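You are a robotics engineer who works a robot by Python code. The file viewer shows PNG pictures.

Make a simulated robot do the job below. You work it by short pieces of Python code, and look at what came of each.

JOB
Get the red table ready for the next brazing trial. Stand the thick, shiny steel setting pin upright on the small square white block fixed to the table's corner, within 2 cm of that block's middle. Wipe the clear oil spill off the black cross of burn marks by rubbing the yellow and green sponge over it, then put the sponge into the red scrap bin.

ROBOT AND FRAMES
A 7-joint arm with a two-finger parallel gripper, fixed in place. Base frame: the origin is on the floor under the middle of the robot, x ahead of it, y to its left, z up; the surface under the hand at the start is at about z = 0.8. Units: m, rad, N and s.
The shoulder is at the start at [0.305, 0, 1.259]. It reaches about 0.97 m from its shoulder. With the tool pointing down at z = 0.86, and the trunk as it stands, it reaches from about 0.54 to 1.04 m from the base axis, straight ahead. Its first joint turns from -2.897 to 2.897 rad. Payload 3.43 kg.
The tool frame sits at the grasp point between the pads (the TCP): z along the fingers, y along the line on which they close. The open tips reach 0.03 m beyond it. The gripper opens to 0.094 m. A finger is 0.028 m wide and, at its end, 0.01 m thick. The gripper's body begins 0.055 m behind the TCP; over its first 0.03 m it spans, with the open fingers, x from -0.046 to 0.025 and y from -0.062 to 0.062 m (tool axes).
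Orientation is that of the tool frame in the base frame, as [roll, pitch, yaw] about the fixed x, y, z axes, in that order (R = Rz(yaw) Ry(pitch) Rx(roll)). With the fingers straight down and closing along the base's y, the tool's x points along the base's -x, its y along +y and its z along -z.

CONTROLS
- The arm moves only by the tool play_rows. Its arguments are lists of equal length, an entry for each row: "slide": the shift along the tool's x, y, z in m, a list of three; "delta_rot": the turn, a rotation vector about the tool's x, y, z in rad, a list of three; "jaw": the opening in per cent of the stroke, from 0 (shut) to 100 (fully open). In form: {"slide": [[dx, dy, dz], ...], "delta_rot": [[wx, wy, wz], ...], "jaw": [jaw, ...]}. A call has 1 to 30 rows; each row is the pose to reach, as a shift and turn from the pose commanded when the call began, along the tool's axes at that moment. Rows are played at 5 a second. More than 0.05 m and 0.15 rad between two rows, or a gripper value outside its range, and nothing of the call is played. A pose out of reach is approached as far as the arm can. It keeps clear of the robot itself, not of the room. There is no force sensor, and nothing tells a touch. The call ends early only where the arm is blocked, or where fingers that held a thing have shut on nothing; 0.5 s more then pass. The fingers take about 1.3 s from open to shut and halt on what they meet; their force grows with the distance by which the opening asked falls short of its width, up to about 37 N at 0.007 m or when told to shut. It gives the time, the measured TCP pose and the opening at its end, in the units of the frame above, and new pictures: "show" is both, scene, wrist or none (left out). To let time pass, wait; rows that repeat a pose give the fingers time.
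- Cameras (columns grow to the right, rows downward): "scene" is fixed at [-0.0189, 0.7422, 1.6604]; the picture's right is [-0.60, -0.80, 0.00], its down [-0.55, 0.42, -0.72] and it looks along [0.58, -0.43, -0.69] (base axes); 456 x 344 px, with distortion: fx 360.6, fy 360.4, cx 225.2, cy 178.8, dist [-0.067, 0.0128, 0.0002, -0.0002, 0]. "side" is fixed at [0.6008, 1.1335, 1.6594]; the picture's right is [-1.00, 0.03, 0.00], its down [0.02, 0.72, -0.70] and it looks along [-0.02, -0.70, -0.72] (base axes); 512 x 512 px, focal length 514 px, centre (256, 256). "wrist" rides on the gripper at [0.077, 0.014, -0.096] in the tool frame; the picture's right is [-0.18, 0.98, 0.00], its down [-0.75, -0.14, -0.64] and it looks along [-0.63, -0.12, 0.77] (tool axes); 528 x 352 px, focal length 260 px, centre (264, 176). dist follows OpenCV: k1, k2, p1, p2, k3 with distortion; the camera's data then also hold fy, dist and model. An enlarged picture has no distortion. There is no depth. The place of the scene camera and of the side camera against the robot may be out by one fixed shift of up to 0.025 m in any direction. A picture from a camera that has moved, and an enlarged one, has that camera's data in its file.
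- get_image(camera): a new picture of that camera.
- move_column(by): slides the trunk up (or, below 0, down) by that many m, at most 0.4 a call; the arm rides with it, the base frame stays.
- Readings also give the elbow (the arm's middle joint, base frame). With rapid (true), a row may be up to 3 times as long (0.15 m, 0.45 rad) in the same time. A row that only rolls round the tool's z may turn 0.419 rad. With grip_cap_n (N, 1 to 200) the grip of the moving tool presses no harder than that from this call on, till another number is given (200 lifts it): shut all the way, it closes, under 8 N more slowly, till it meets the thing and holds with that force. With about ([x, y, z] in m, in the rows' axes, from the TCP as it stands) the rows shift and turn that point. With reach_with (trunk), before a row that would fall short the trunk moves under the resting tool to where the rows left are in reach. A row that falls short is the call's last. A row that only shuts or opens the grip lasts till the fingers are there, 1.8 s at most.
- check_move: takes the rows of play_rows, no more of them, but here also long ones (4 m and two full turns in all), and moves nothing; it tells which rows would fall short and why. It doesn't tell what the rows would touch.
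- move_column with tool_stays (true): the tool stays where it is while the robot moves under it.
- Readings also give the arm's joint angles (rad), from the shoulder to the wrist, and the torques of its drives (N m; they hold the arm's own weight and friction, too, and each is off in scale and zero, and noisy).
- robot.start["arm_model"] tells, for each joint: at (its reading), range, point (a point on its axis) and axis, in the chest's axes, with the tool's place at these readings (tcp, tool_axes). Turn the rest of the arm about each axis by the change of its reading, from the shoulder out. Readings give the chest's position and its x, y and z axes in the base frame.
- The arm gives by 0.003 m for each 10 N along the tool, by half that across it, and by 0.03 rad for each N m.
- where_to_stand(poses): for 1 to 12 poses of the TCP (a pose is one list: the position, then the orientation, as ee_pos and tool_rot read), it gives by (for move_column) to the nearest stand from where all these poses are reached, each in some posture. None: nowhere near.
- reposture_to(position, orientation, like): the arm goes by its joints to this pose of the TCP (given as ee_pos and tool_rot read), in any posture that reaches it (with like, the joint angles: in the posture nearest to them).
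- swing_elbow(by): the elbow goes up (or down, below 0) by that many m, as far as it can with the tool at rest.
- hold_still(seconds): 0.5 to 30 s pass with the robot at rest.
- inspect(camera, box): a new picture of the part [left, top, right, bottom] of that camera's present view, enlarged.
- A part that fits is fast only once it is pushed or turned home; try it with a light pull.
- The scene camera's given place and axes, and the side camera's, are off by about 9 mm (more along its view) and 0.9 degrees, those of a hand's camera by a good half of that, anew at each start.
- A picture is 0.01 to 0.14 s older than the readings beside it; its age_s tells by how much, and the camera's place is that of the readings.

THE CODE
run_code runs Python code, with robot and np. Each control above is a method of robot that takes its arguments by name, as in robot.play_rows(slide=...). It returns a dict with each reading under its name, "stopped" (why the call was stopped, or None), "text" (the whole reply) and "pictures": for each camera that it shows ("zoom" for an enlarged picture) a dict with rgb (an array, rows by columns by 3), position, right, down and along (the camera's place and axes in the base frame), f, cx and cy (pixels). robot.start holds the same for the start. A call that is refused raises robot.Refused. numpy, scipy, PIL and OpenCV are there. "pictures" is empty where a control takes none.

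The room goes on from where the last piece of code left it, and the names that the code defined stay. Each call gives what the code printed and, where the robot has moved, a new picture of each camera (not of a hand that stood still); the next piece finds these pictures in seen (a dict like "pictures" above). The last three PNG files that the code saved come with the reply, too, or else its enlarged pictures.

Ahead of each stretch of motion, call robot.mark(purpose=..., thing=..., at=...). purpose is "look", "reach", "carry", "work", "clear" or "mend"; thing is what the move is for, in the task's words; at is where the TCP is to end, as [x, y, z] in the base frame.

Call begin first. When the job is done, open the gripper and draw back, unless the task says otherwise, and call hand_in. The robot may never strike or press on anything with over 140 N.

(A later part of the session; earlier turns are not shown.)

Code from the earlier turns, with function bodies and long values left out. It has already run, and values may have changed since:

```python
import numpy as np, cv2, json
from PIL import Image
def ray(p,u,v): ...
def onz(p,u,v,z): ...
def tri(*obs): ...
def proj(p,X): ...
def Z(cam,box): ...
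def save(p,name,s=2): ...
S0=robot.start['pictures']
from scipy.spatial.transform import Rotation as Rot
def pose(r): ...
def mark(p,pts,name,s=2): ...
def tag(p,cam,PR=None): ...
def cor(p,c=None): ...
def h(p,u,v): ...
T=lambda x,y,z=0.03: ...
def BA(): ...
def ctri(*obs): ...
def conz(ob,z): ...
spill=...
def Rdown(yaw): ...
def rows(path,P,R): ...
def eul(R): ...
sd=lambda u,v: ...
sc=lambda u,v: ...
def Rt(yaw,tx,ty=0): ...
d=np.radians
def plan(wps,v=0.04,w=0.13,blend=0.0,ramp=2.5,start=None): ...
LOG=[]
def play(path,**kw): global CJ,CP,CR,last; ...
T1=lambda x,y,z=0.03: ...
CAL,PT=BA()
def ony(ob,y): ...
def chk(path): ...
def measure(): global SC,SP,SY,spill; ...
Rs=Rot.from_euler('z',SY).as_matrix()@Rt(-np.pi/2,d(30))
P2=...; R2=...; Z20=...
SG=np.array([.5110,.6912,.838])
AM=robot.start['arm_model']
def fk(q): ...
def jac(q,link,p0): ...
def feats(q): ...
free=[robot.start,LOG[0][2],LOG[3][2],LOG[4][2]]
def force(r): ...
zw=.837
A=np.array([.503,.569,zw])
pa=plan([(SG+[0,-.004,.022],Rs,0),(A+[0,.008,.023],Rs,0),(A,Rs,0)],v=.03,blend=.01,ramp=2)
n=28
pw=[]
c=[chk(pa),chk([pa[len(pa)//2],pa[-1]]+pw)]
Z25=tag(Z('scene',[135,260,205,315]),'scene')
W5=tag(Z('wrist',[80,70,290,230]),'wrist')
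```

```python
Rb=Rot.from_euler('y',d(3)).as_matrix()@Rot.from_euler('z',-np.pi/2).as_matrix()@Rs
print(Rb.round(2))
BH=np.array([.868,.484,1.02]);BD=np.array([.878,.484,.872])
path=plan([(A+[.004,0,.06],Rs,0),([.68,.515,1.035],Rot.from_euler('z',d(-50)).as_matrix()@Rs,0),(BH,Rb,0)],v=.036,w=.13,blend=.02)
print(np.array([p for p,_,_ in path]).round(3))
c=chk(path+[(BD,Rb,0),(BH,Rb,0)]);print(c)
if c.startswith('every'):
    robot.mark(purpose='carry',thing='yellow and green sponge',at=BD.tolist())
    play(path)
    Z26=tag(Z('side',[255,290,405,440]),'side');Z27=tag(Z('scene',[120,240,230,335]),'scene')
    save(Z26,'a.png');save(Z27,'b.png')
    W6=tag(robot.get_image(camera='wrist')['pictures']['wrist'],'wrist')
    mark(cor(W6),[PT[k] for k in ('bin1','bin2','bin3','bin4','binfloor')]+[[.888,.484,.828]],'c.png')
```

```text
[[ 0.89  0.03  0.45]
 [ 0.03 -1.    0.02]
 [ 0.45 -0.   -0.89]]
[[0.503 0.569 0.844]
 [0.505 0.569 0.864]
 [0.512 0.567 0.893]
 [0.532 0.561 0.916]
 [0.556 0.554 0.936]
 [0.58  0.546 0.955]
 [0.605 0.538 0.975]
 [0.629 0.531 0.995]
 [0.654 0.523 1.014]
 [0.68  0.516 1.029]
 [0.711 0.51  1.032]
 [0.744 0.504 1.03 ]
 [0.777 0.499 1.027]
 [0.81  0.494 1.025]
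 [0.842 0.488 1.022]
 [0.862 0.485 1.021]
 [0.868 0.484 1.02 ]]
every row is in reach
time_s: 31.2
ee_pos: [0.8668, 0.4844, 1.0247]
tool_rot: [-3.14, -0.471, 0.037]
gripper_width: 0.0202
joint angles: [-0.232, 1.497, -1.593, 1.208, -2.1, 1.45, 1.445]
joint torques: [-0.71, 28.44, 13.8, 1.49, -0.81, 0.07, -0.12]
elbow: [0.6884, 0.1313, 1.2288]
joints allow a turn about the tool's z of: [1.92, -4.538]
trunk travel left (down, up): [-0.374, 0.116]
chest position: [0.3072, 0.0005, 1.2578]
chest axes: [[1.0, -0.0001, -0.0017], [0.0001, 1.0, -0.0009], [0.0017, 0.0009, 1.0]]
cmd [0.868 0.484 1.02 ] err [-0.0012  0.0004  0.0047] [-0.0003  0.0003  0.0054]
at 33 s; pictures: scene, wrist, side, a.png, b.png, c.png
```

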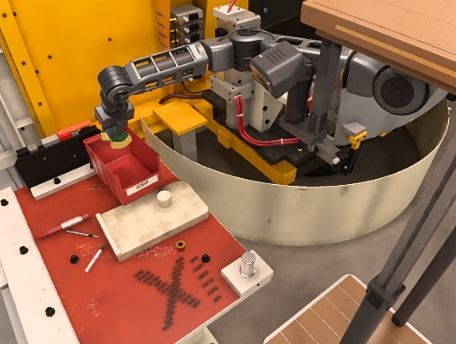

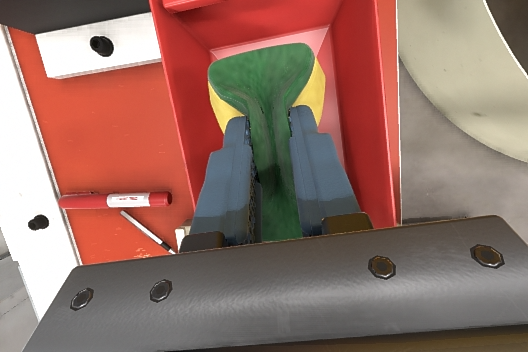

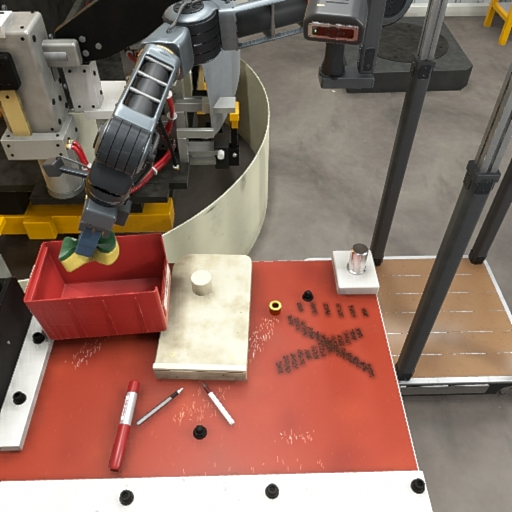

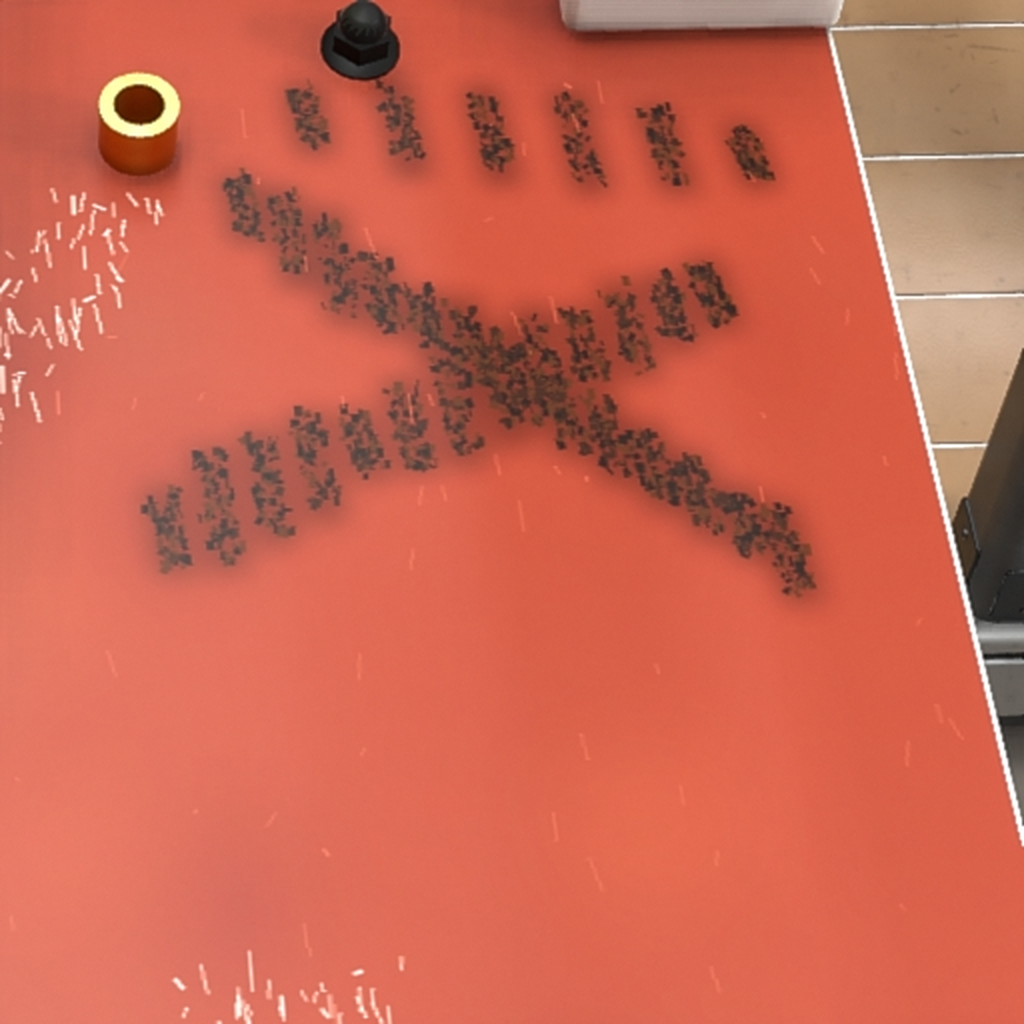

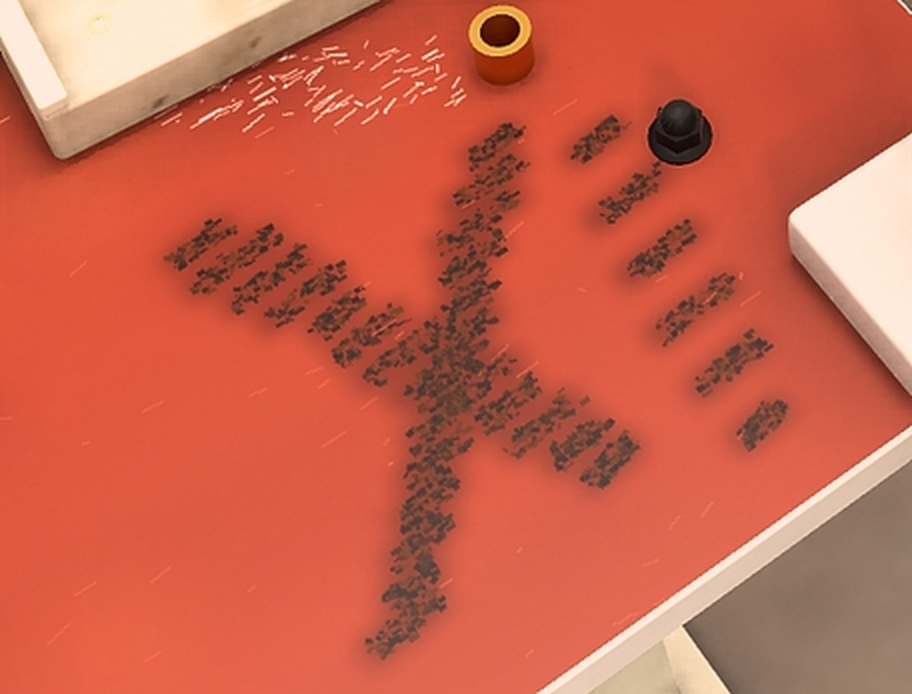

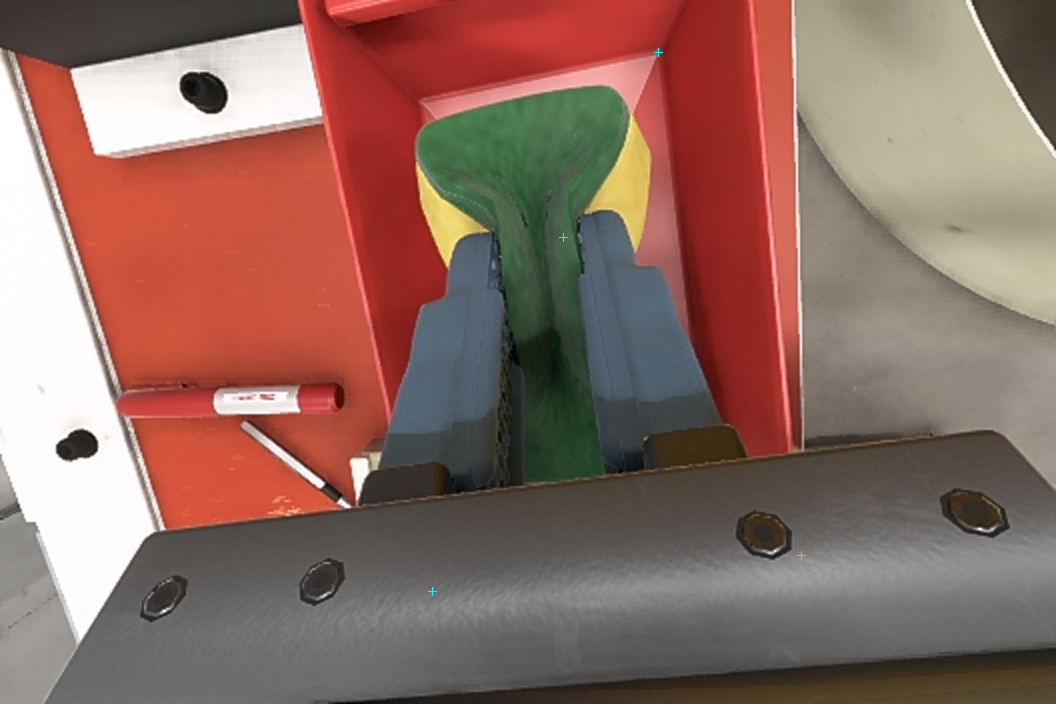

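```python
print([conz(h(W6,*a),z) for a,z in [((303,10),.945),((387,410),.952),((752,10),.945),((787,400),.952)]])
print([conz(h(W6,*a),.823) for a in [(422,101),(657,53)]])
# gripper body half width from the side picture taken above the sponge
for u,v in [(222,152),(680,135)]:
    o,dd=ray(cor(Z20),u/2,v/2);o=R2.T@(o-P2);dd=R2.T@dd;print((o+dd*(.025-o[0])/dd[0]).round(4))
for u,v in [(143,150),(745,125)]:
    o,dd=ray(cor(Z20),u/2,v/2);o=R2.T@(o-P2);dd=R2.T@dd;print((o+dd*(.015-o[0])/dd[0]).round(4))
save(Z('side',[10,150,200,340]),'a.png')
```

```text
[array([0.976 , 0.5599, 0.945 ]), array([0.8339, 0.5568, 0.952 ]), array([0.951 , 0.4134, 0.945 ]), array([0.8212, 0.4093, 0.952 ])]
[array([0.9736, 0.5536, 0.823 ]), array([0.9767, 0.4219, 0.823 ])]
[ 0.025   0.049  -0.0566]
[ 0.025  -0.0459 -0.0555]
[ 0.015   0.0648 -0.0532]
[ 0.015  -0.0615 -0.0524]
at 35 s; pictures: a.png
```

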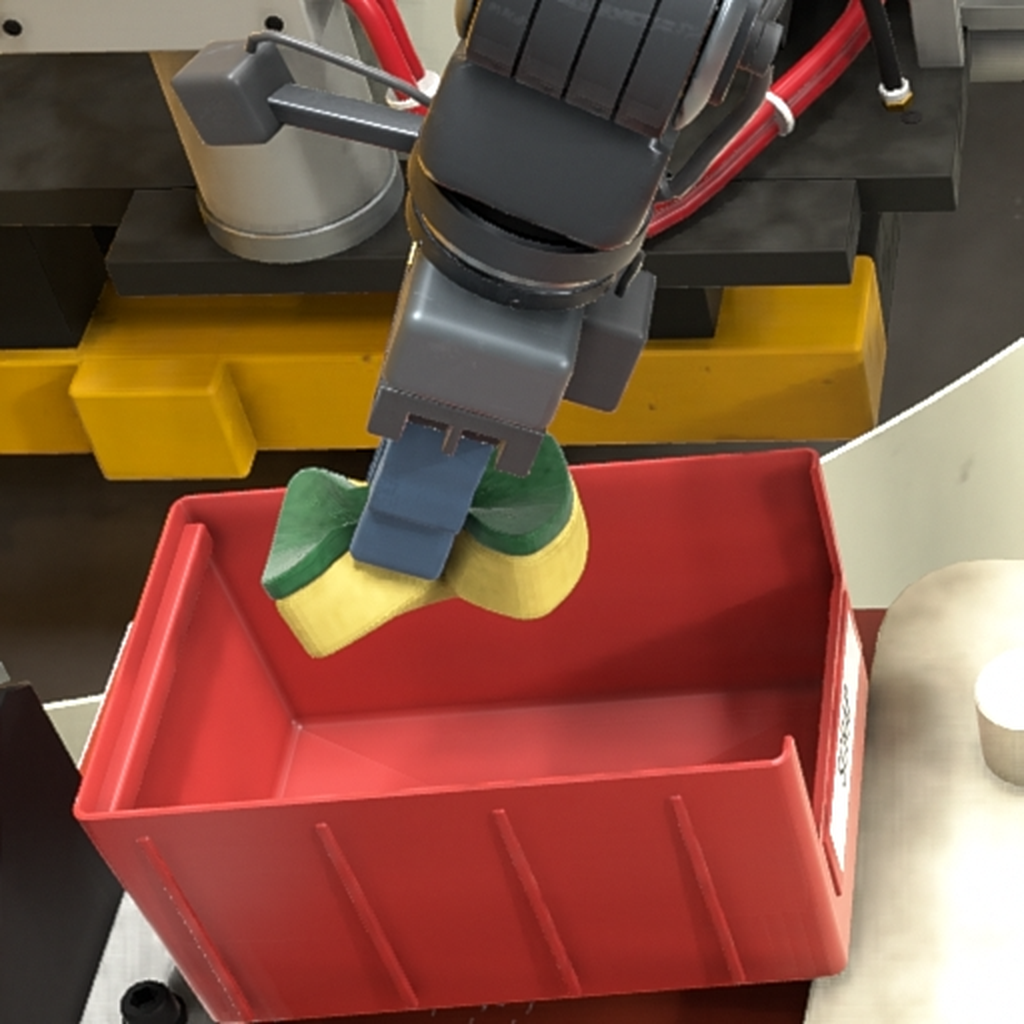

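```python
BD=np.array([.878,.4848,.873])
path=plan([(BD,Rb,0)],v=.028,ramp=2.5)
c=chk(path);print(c)
if c.startswith('every'):
    robot.mark(purpose='carry',thing='yellow and green sponge',at=BD.tolist())
    play(path);print(force(last))
    if last['stopped'] is None:
        UP=np.array([.83,.4835,1.07])
        robot.mark(purpose='clear',thing='yellow and green sponge',at=UP.tolist())
        play([(BD,Rb,84)])
        save(Z('side',[10,180,200,370]),'a.png')
```

```text
every row is in reach
time_s: 39.6
ee_pos: [0.875, 0.486, 0.8789]
tool_rot: [-3.137, -0.474, 0.028]
gripper_width: 0.0203
joint angles: [-0.307, 1.312, -1.686, 0.995, -2.213, 1.237, 1.445]
joint torques: [-1.34, 25.91, 11.11, 0.72, -0.4, 0.1, -0.19]
elbow: [0.6626, 0.1548, 1.1518]
joints allow a turn about the tool's z of: [1.92, -4.538]
trunk travel left (down, up): [-0.374, 0.116]
chest position: [0.3071, 0.0005, 1.2578]
chest axes: [[1.0, 0.0, -0.0016], [0.0, 1.0, -0.0009], [0.0016, 0.0009, 1.0]]
cmd [0.878  0.4848 0.873 ] err [-0.003   0.0012  0.0059] [ 0.0025 -0.0027 -0.0022]
(6.9, array([-1.35, -5.49, -0.7 , -0.89, -0.3 ,  0.12, -0.19]))
time_s: 40.7
ee_pos: [0.8773, 0.4856, 0.8761]
tool_rot: [3.141, -0.472, 0.03]
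gripper_width: 0.0781
joint angles: [-0.312, 1.311, -1.686, 0.984, -2.211, 1.236, 1.44]
joint torques: [-1.36, 28.66, 11.97, 1.58, -0.66, 0.21, -0.12]
elbow: [0.6616, 0.1544, 1.1524]
joints allow a turn about the tool's z of: [1.92, -4.538]
trunk travel left (down, up): [-0.374, 0.116]
chest position: [0.3072, 0.0006, 1.2578]
chest axes: [[1.0, 0.0, -0.0017], [0.0, 1.0, -0.001], [0.0017, 0.001, 1.0]]
cmd [0.878  0.4848 0.873 ] err [-0.0007  0.0008  0.0031] [-0.0022 -0.0008 -0.0026]
at 41 s; pictures: scene, wrist, side, a.png
```

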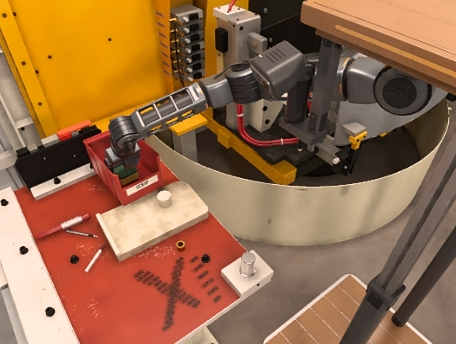

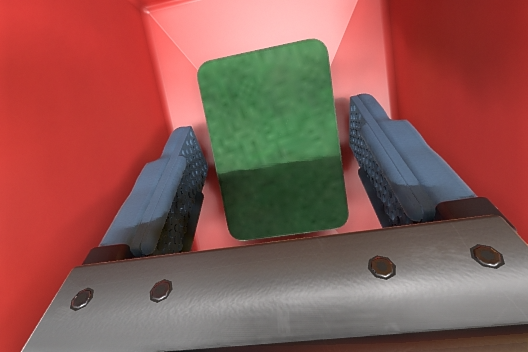

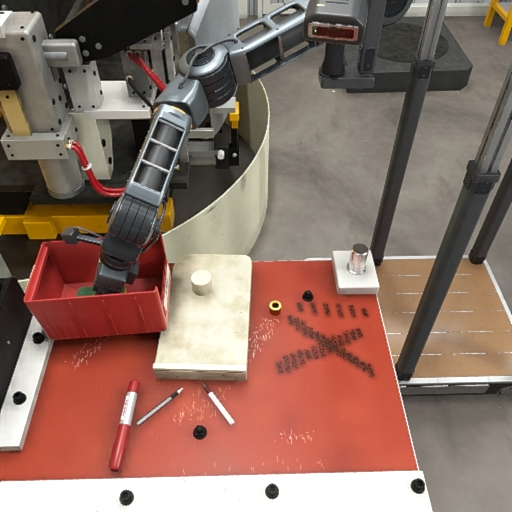

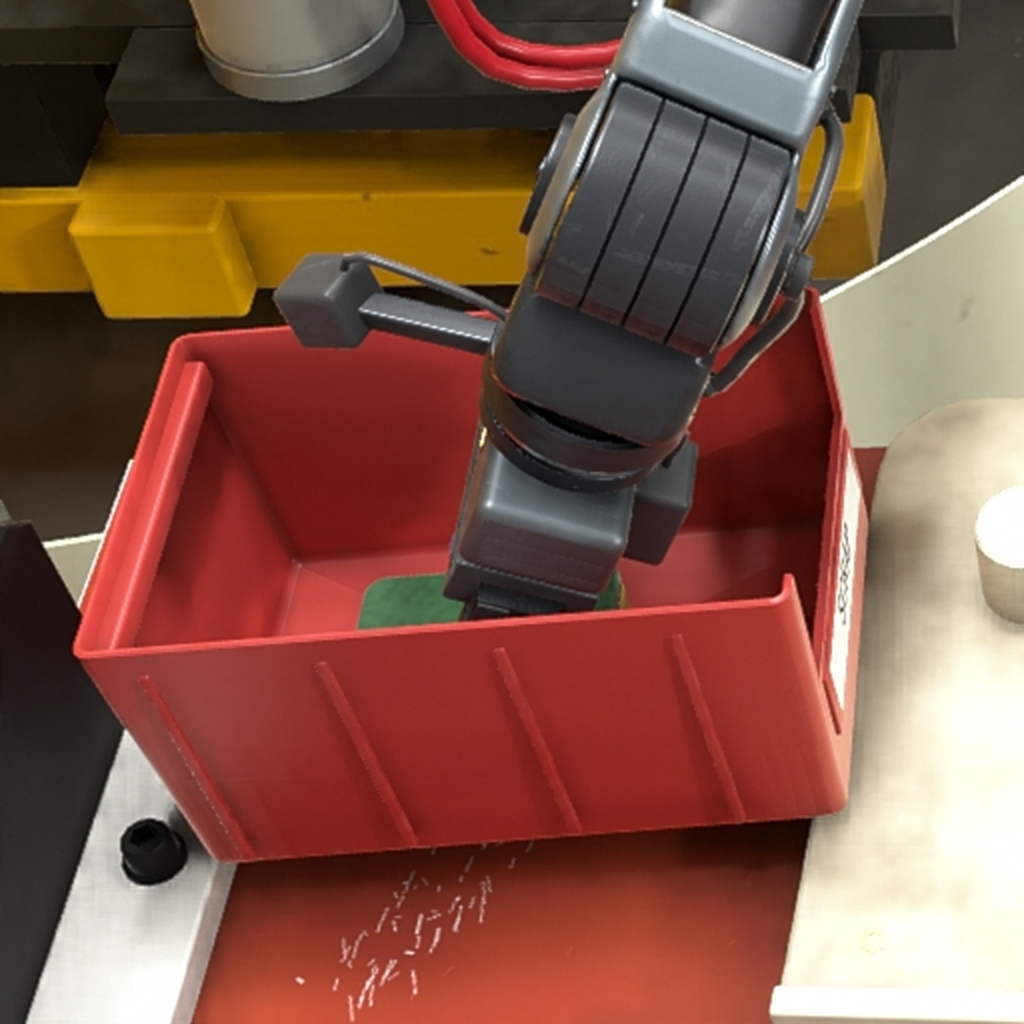

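```python
UP=np.array([.81,.483,1.10])
path=plan([([.858,.4842,1.01],Rb,84),(UP,Rb,100)],v=.036,blend=.012)
c=chk(path);print(c)
if c.startswith('every'):
    robot.mark(purpose='clear',thing='red scrap bin',at=UP.tolist())
    play(path)
E1=tag(Z('side',[300,220,410,330]),'side');E2=tag(Z('scene',[195,230,295,310]),'scene')
BC=np.array([.3573,.3917,.8235])
mark(cor(E1),[BC,BC+[0,0,.059]],'a.png');mark(cor(E2),[BC,BC+[0,0,.059]],'b.png')
now=robot.get_image(camera='side')['pictures']['side']['rgb']
Image.fromarray(np.vstack([S0['side']['rgb'][215:],now[215:]])).resize((1024,1188),Image.LANCZOS).save('c.png')
```

```text
every row is in reach
time_s: 43.1
ee_pos: [0.8076, 0.4823, 1.1049]
tool_rot: [-3.136, -0.477, 0.033]
gripper_width: 0.0935
joint angles: [-0.201, 1.599, -1.531, 1.421, -2.028, 1.613, 1.569]
joint torques: [-1.76, 26.11, 15.07, 0.18, -0.63, 0.27, -0.18]
elbow: [0.6923, 0.1194, 1.2706]
joints allow a turn about the tool's z of: [1.745, -4.538]
trunk travel left (down, up): [-0.374, 0.116]
chest position: [0.3072, 0.0005, 1.2578]
chest axes: [[1.0, 0.0, -0.0016], [0.0, 1.0, -0.0009], [0.0016, 0.0009, 1.0]]
cmd [0.81  0.483 1.1  ] err [-0.0024 -0.0007  0.0049] [ 0.0035 -0.0056  0.0032]
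at 43 s; pictures: scene, wrist, side, a.png, b.png, c.png
```

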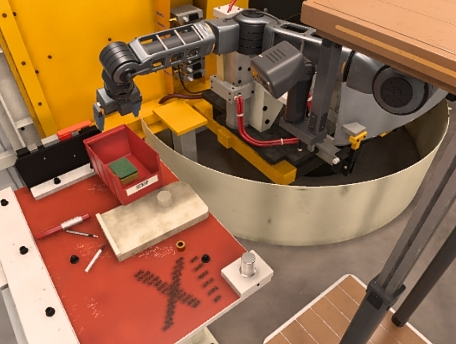

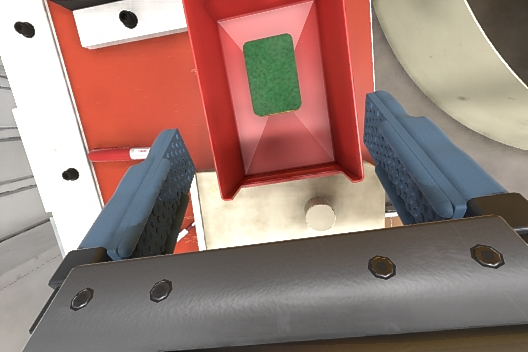

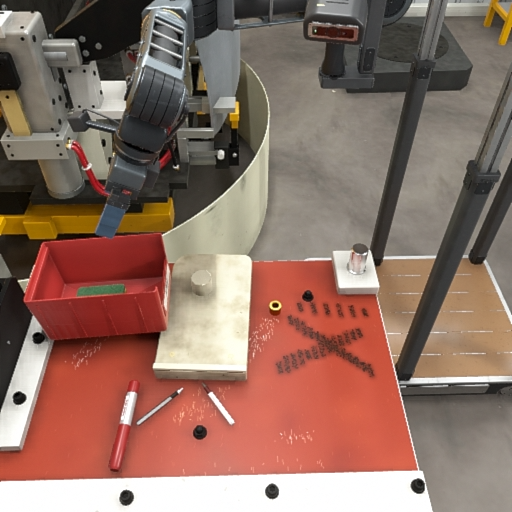

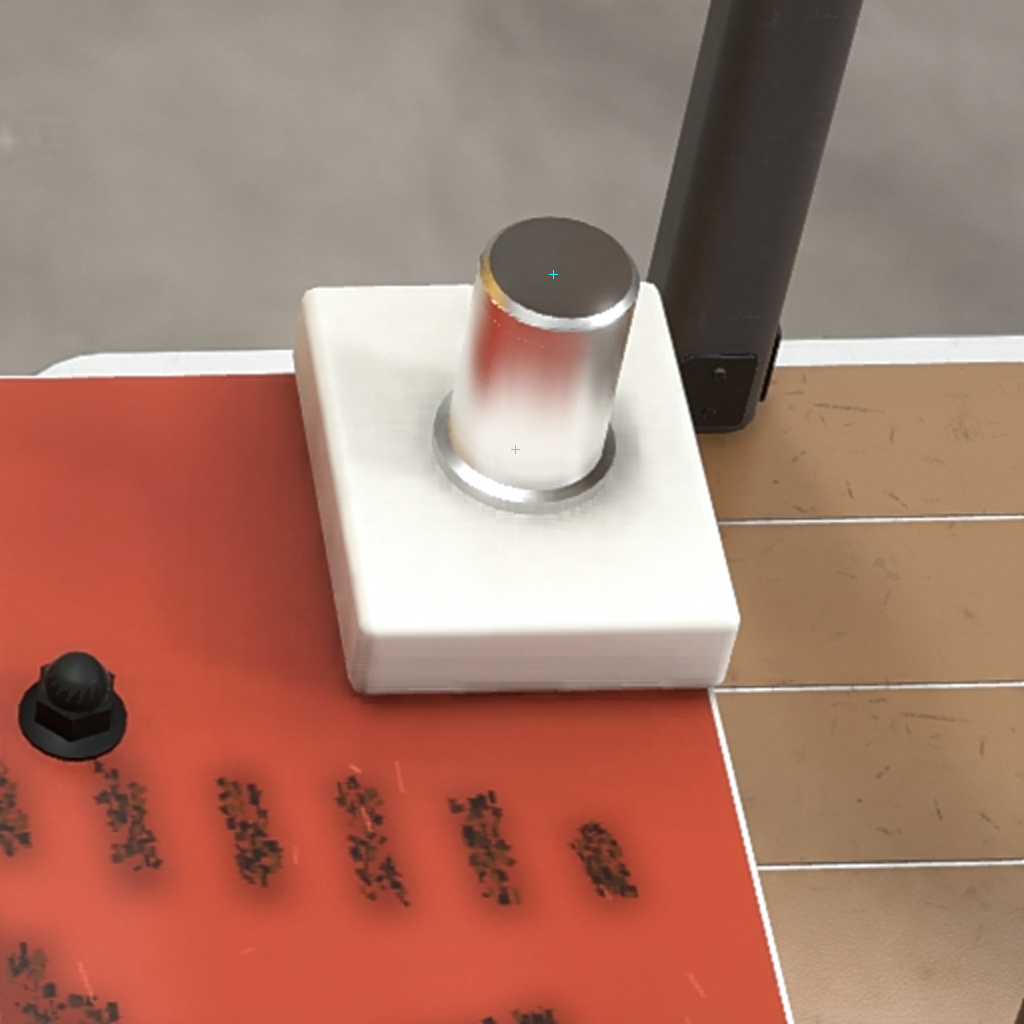

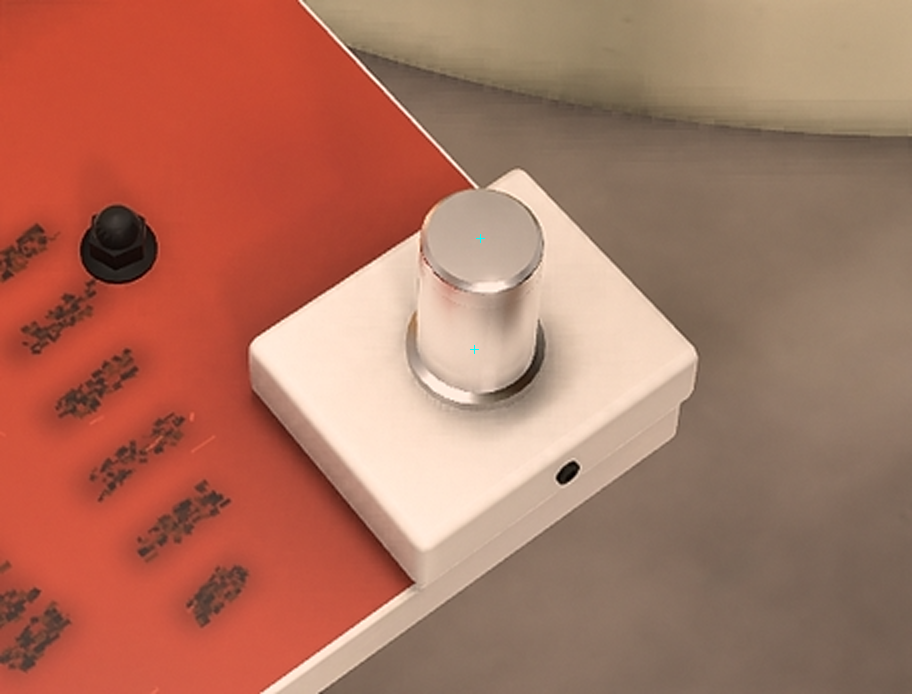

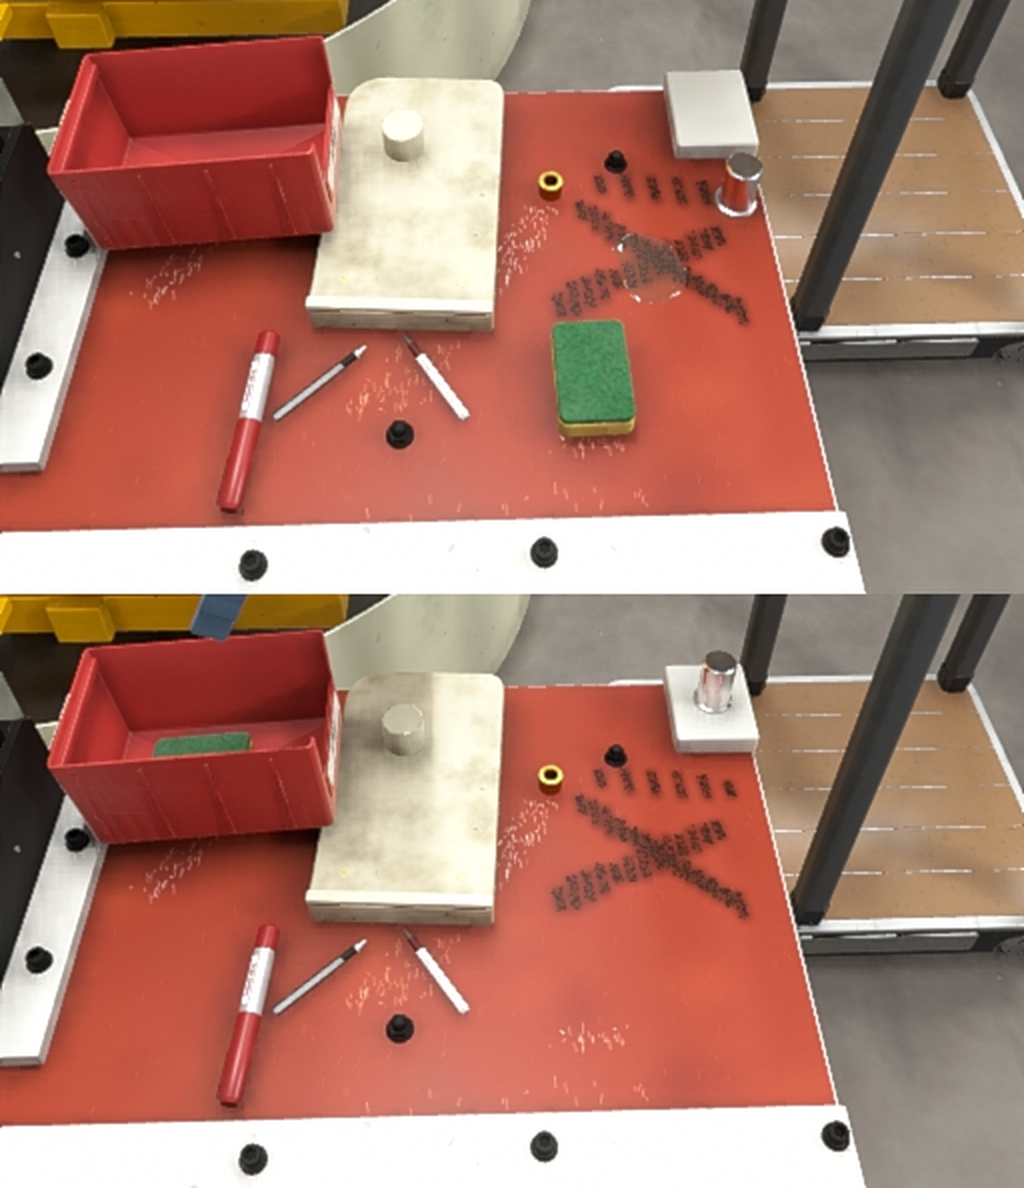

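Request:
hand_in()

```text
Handed in.
```

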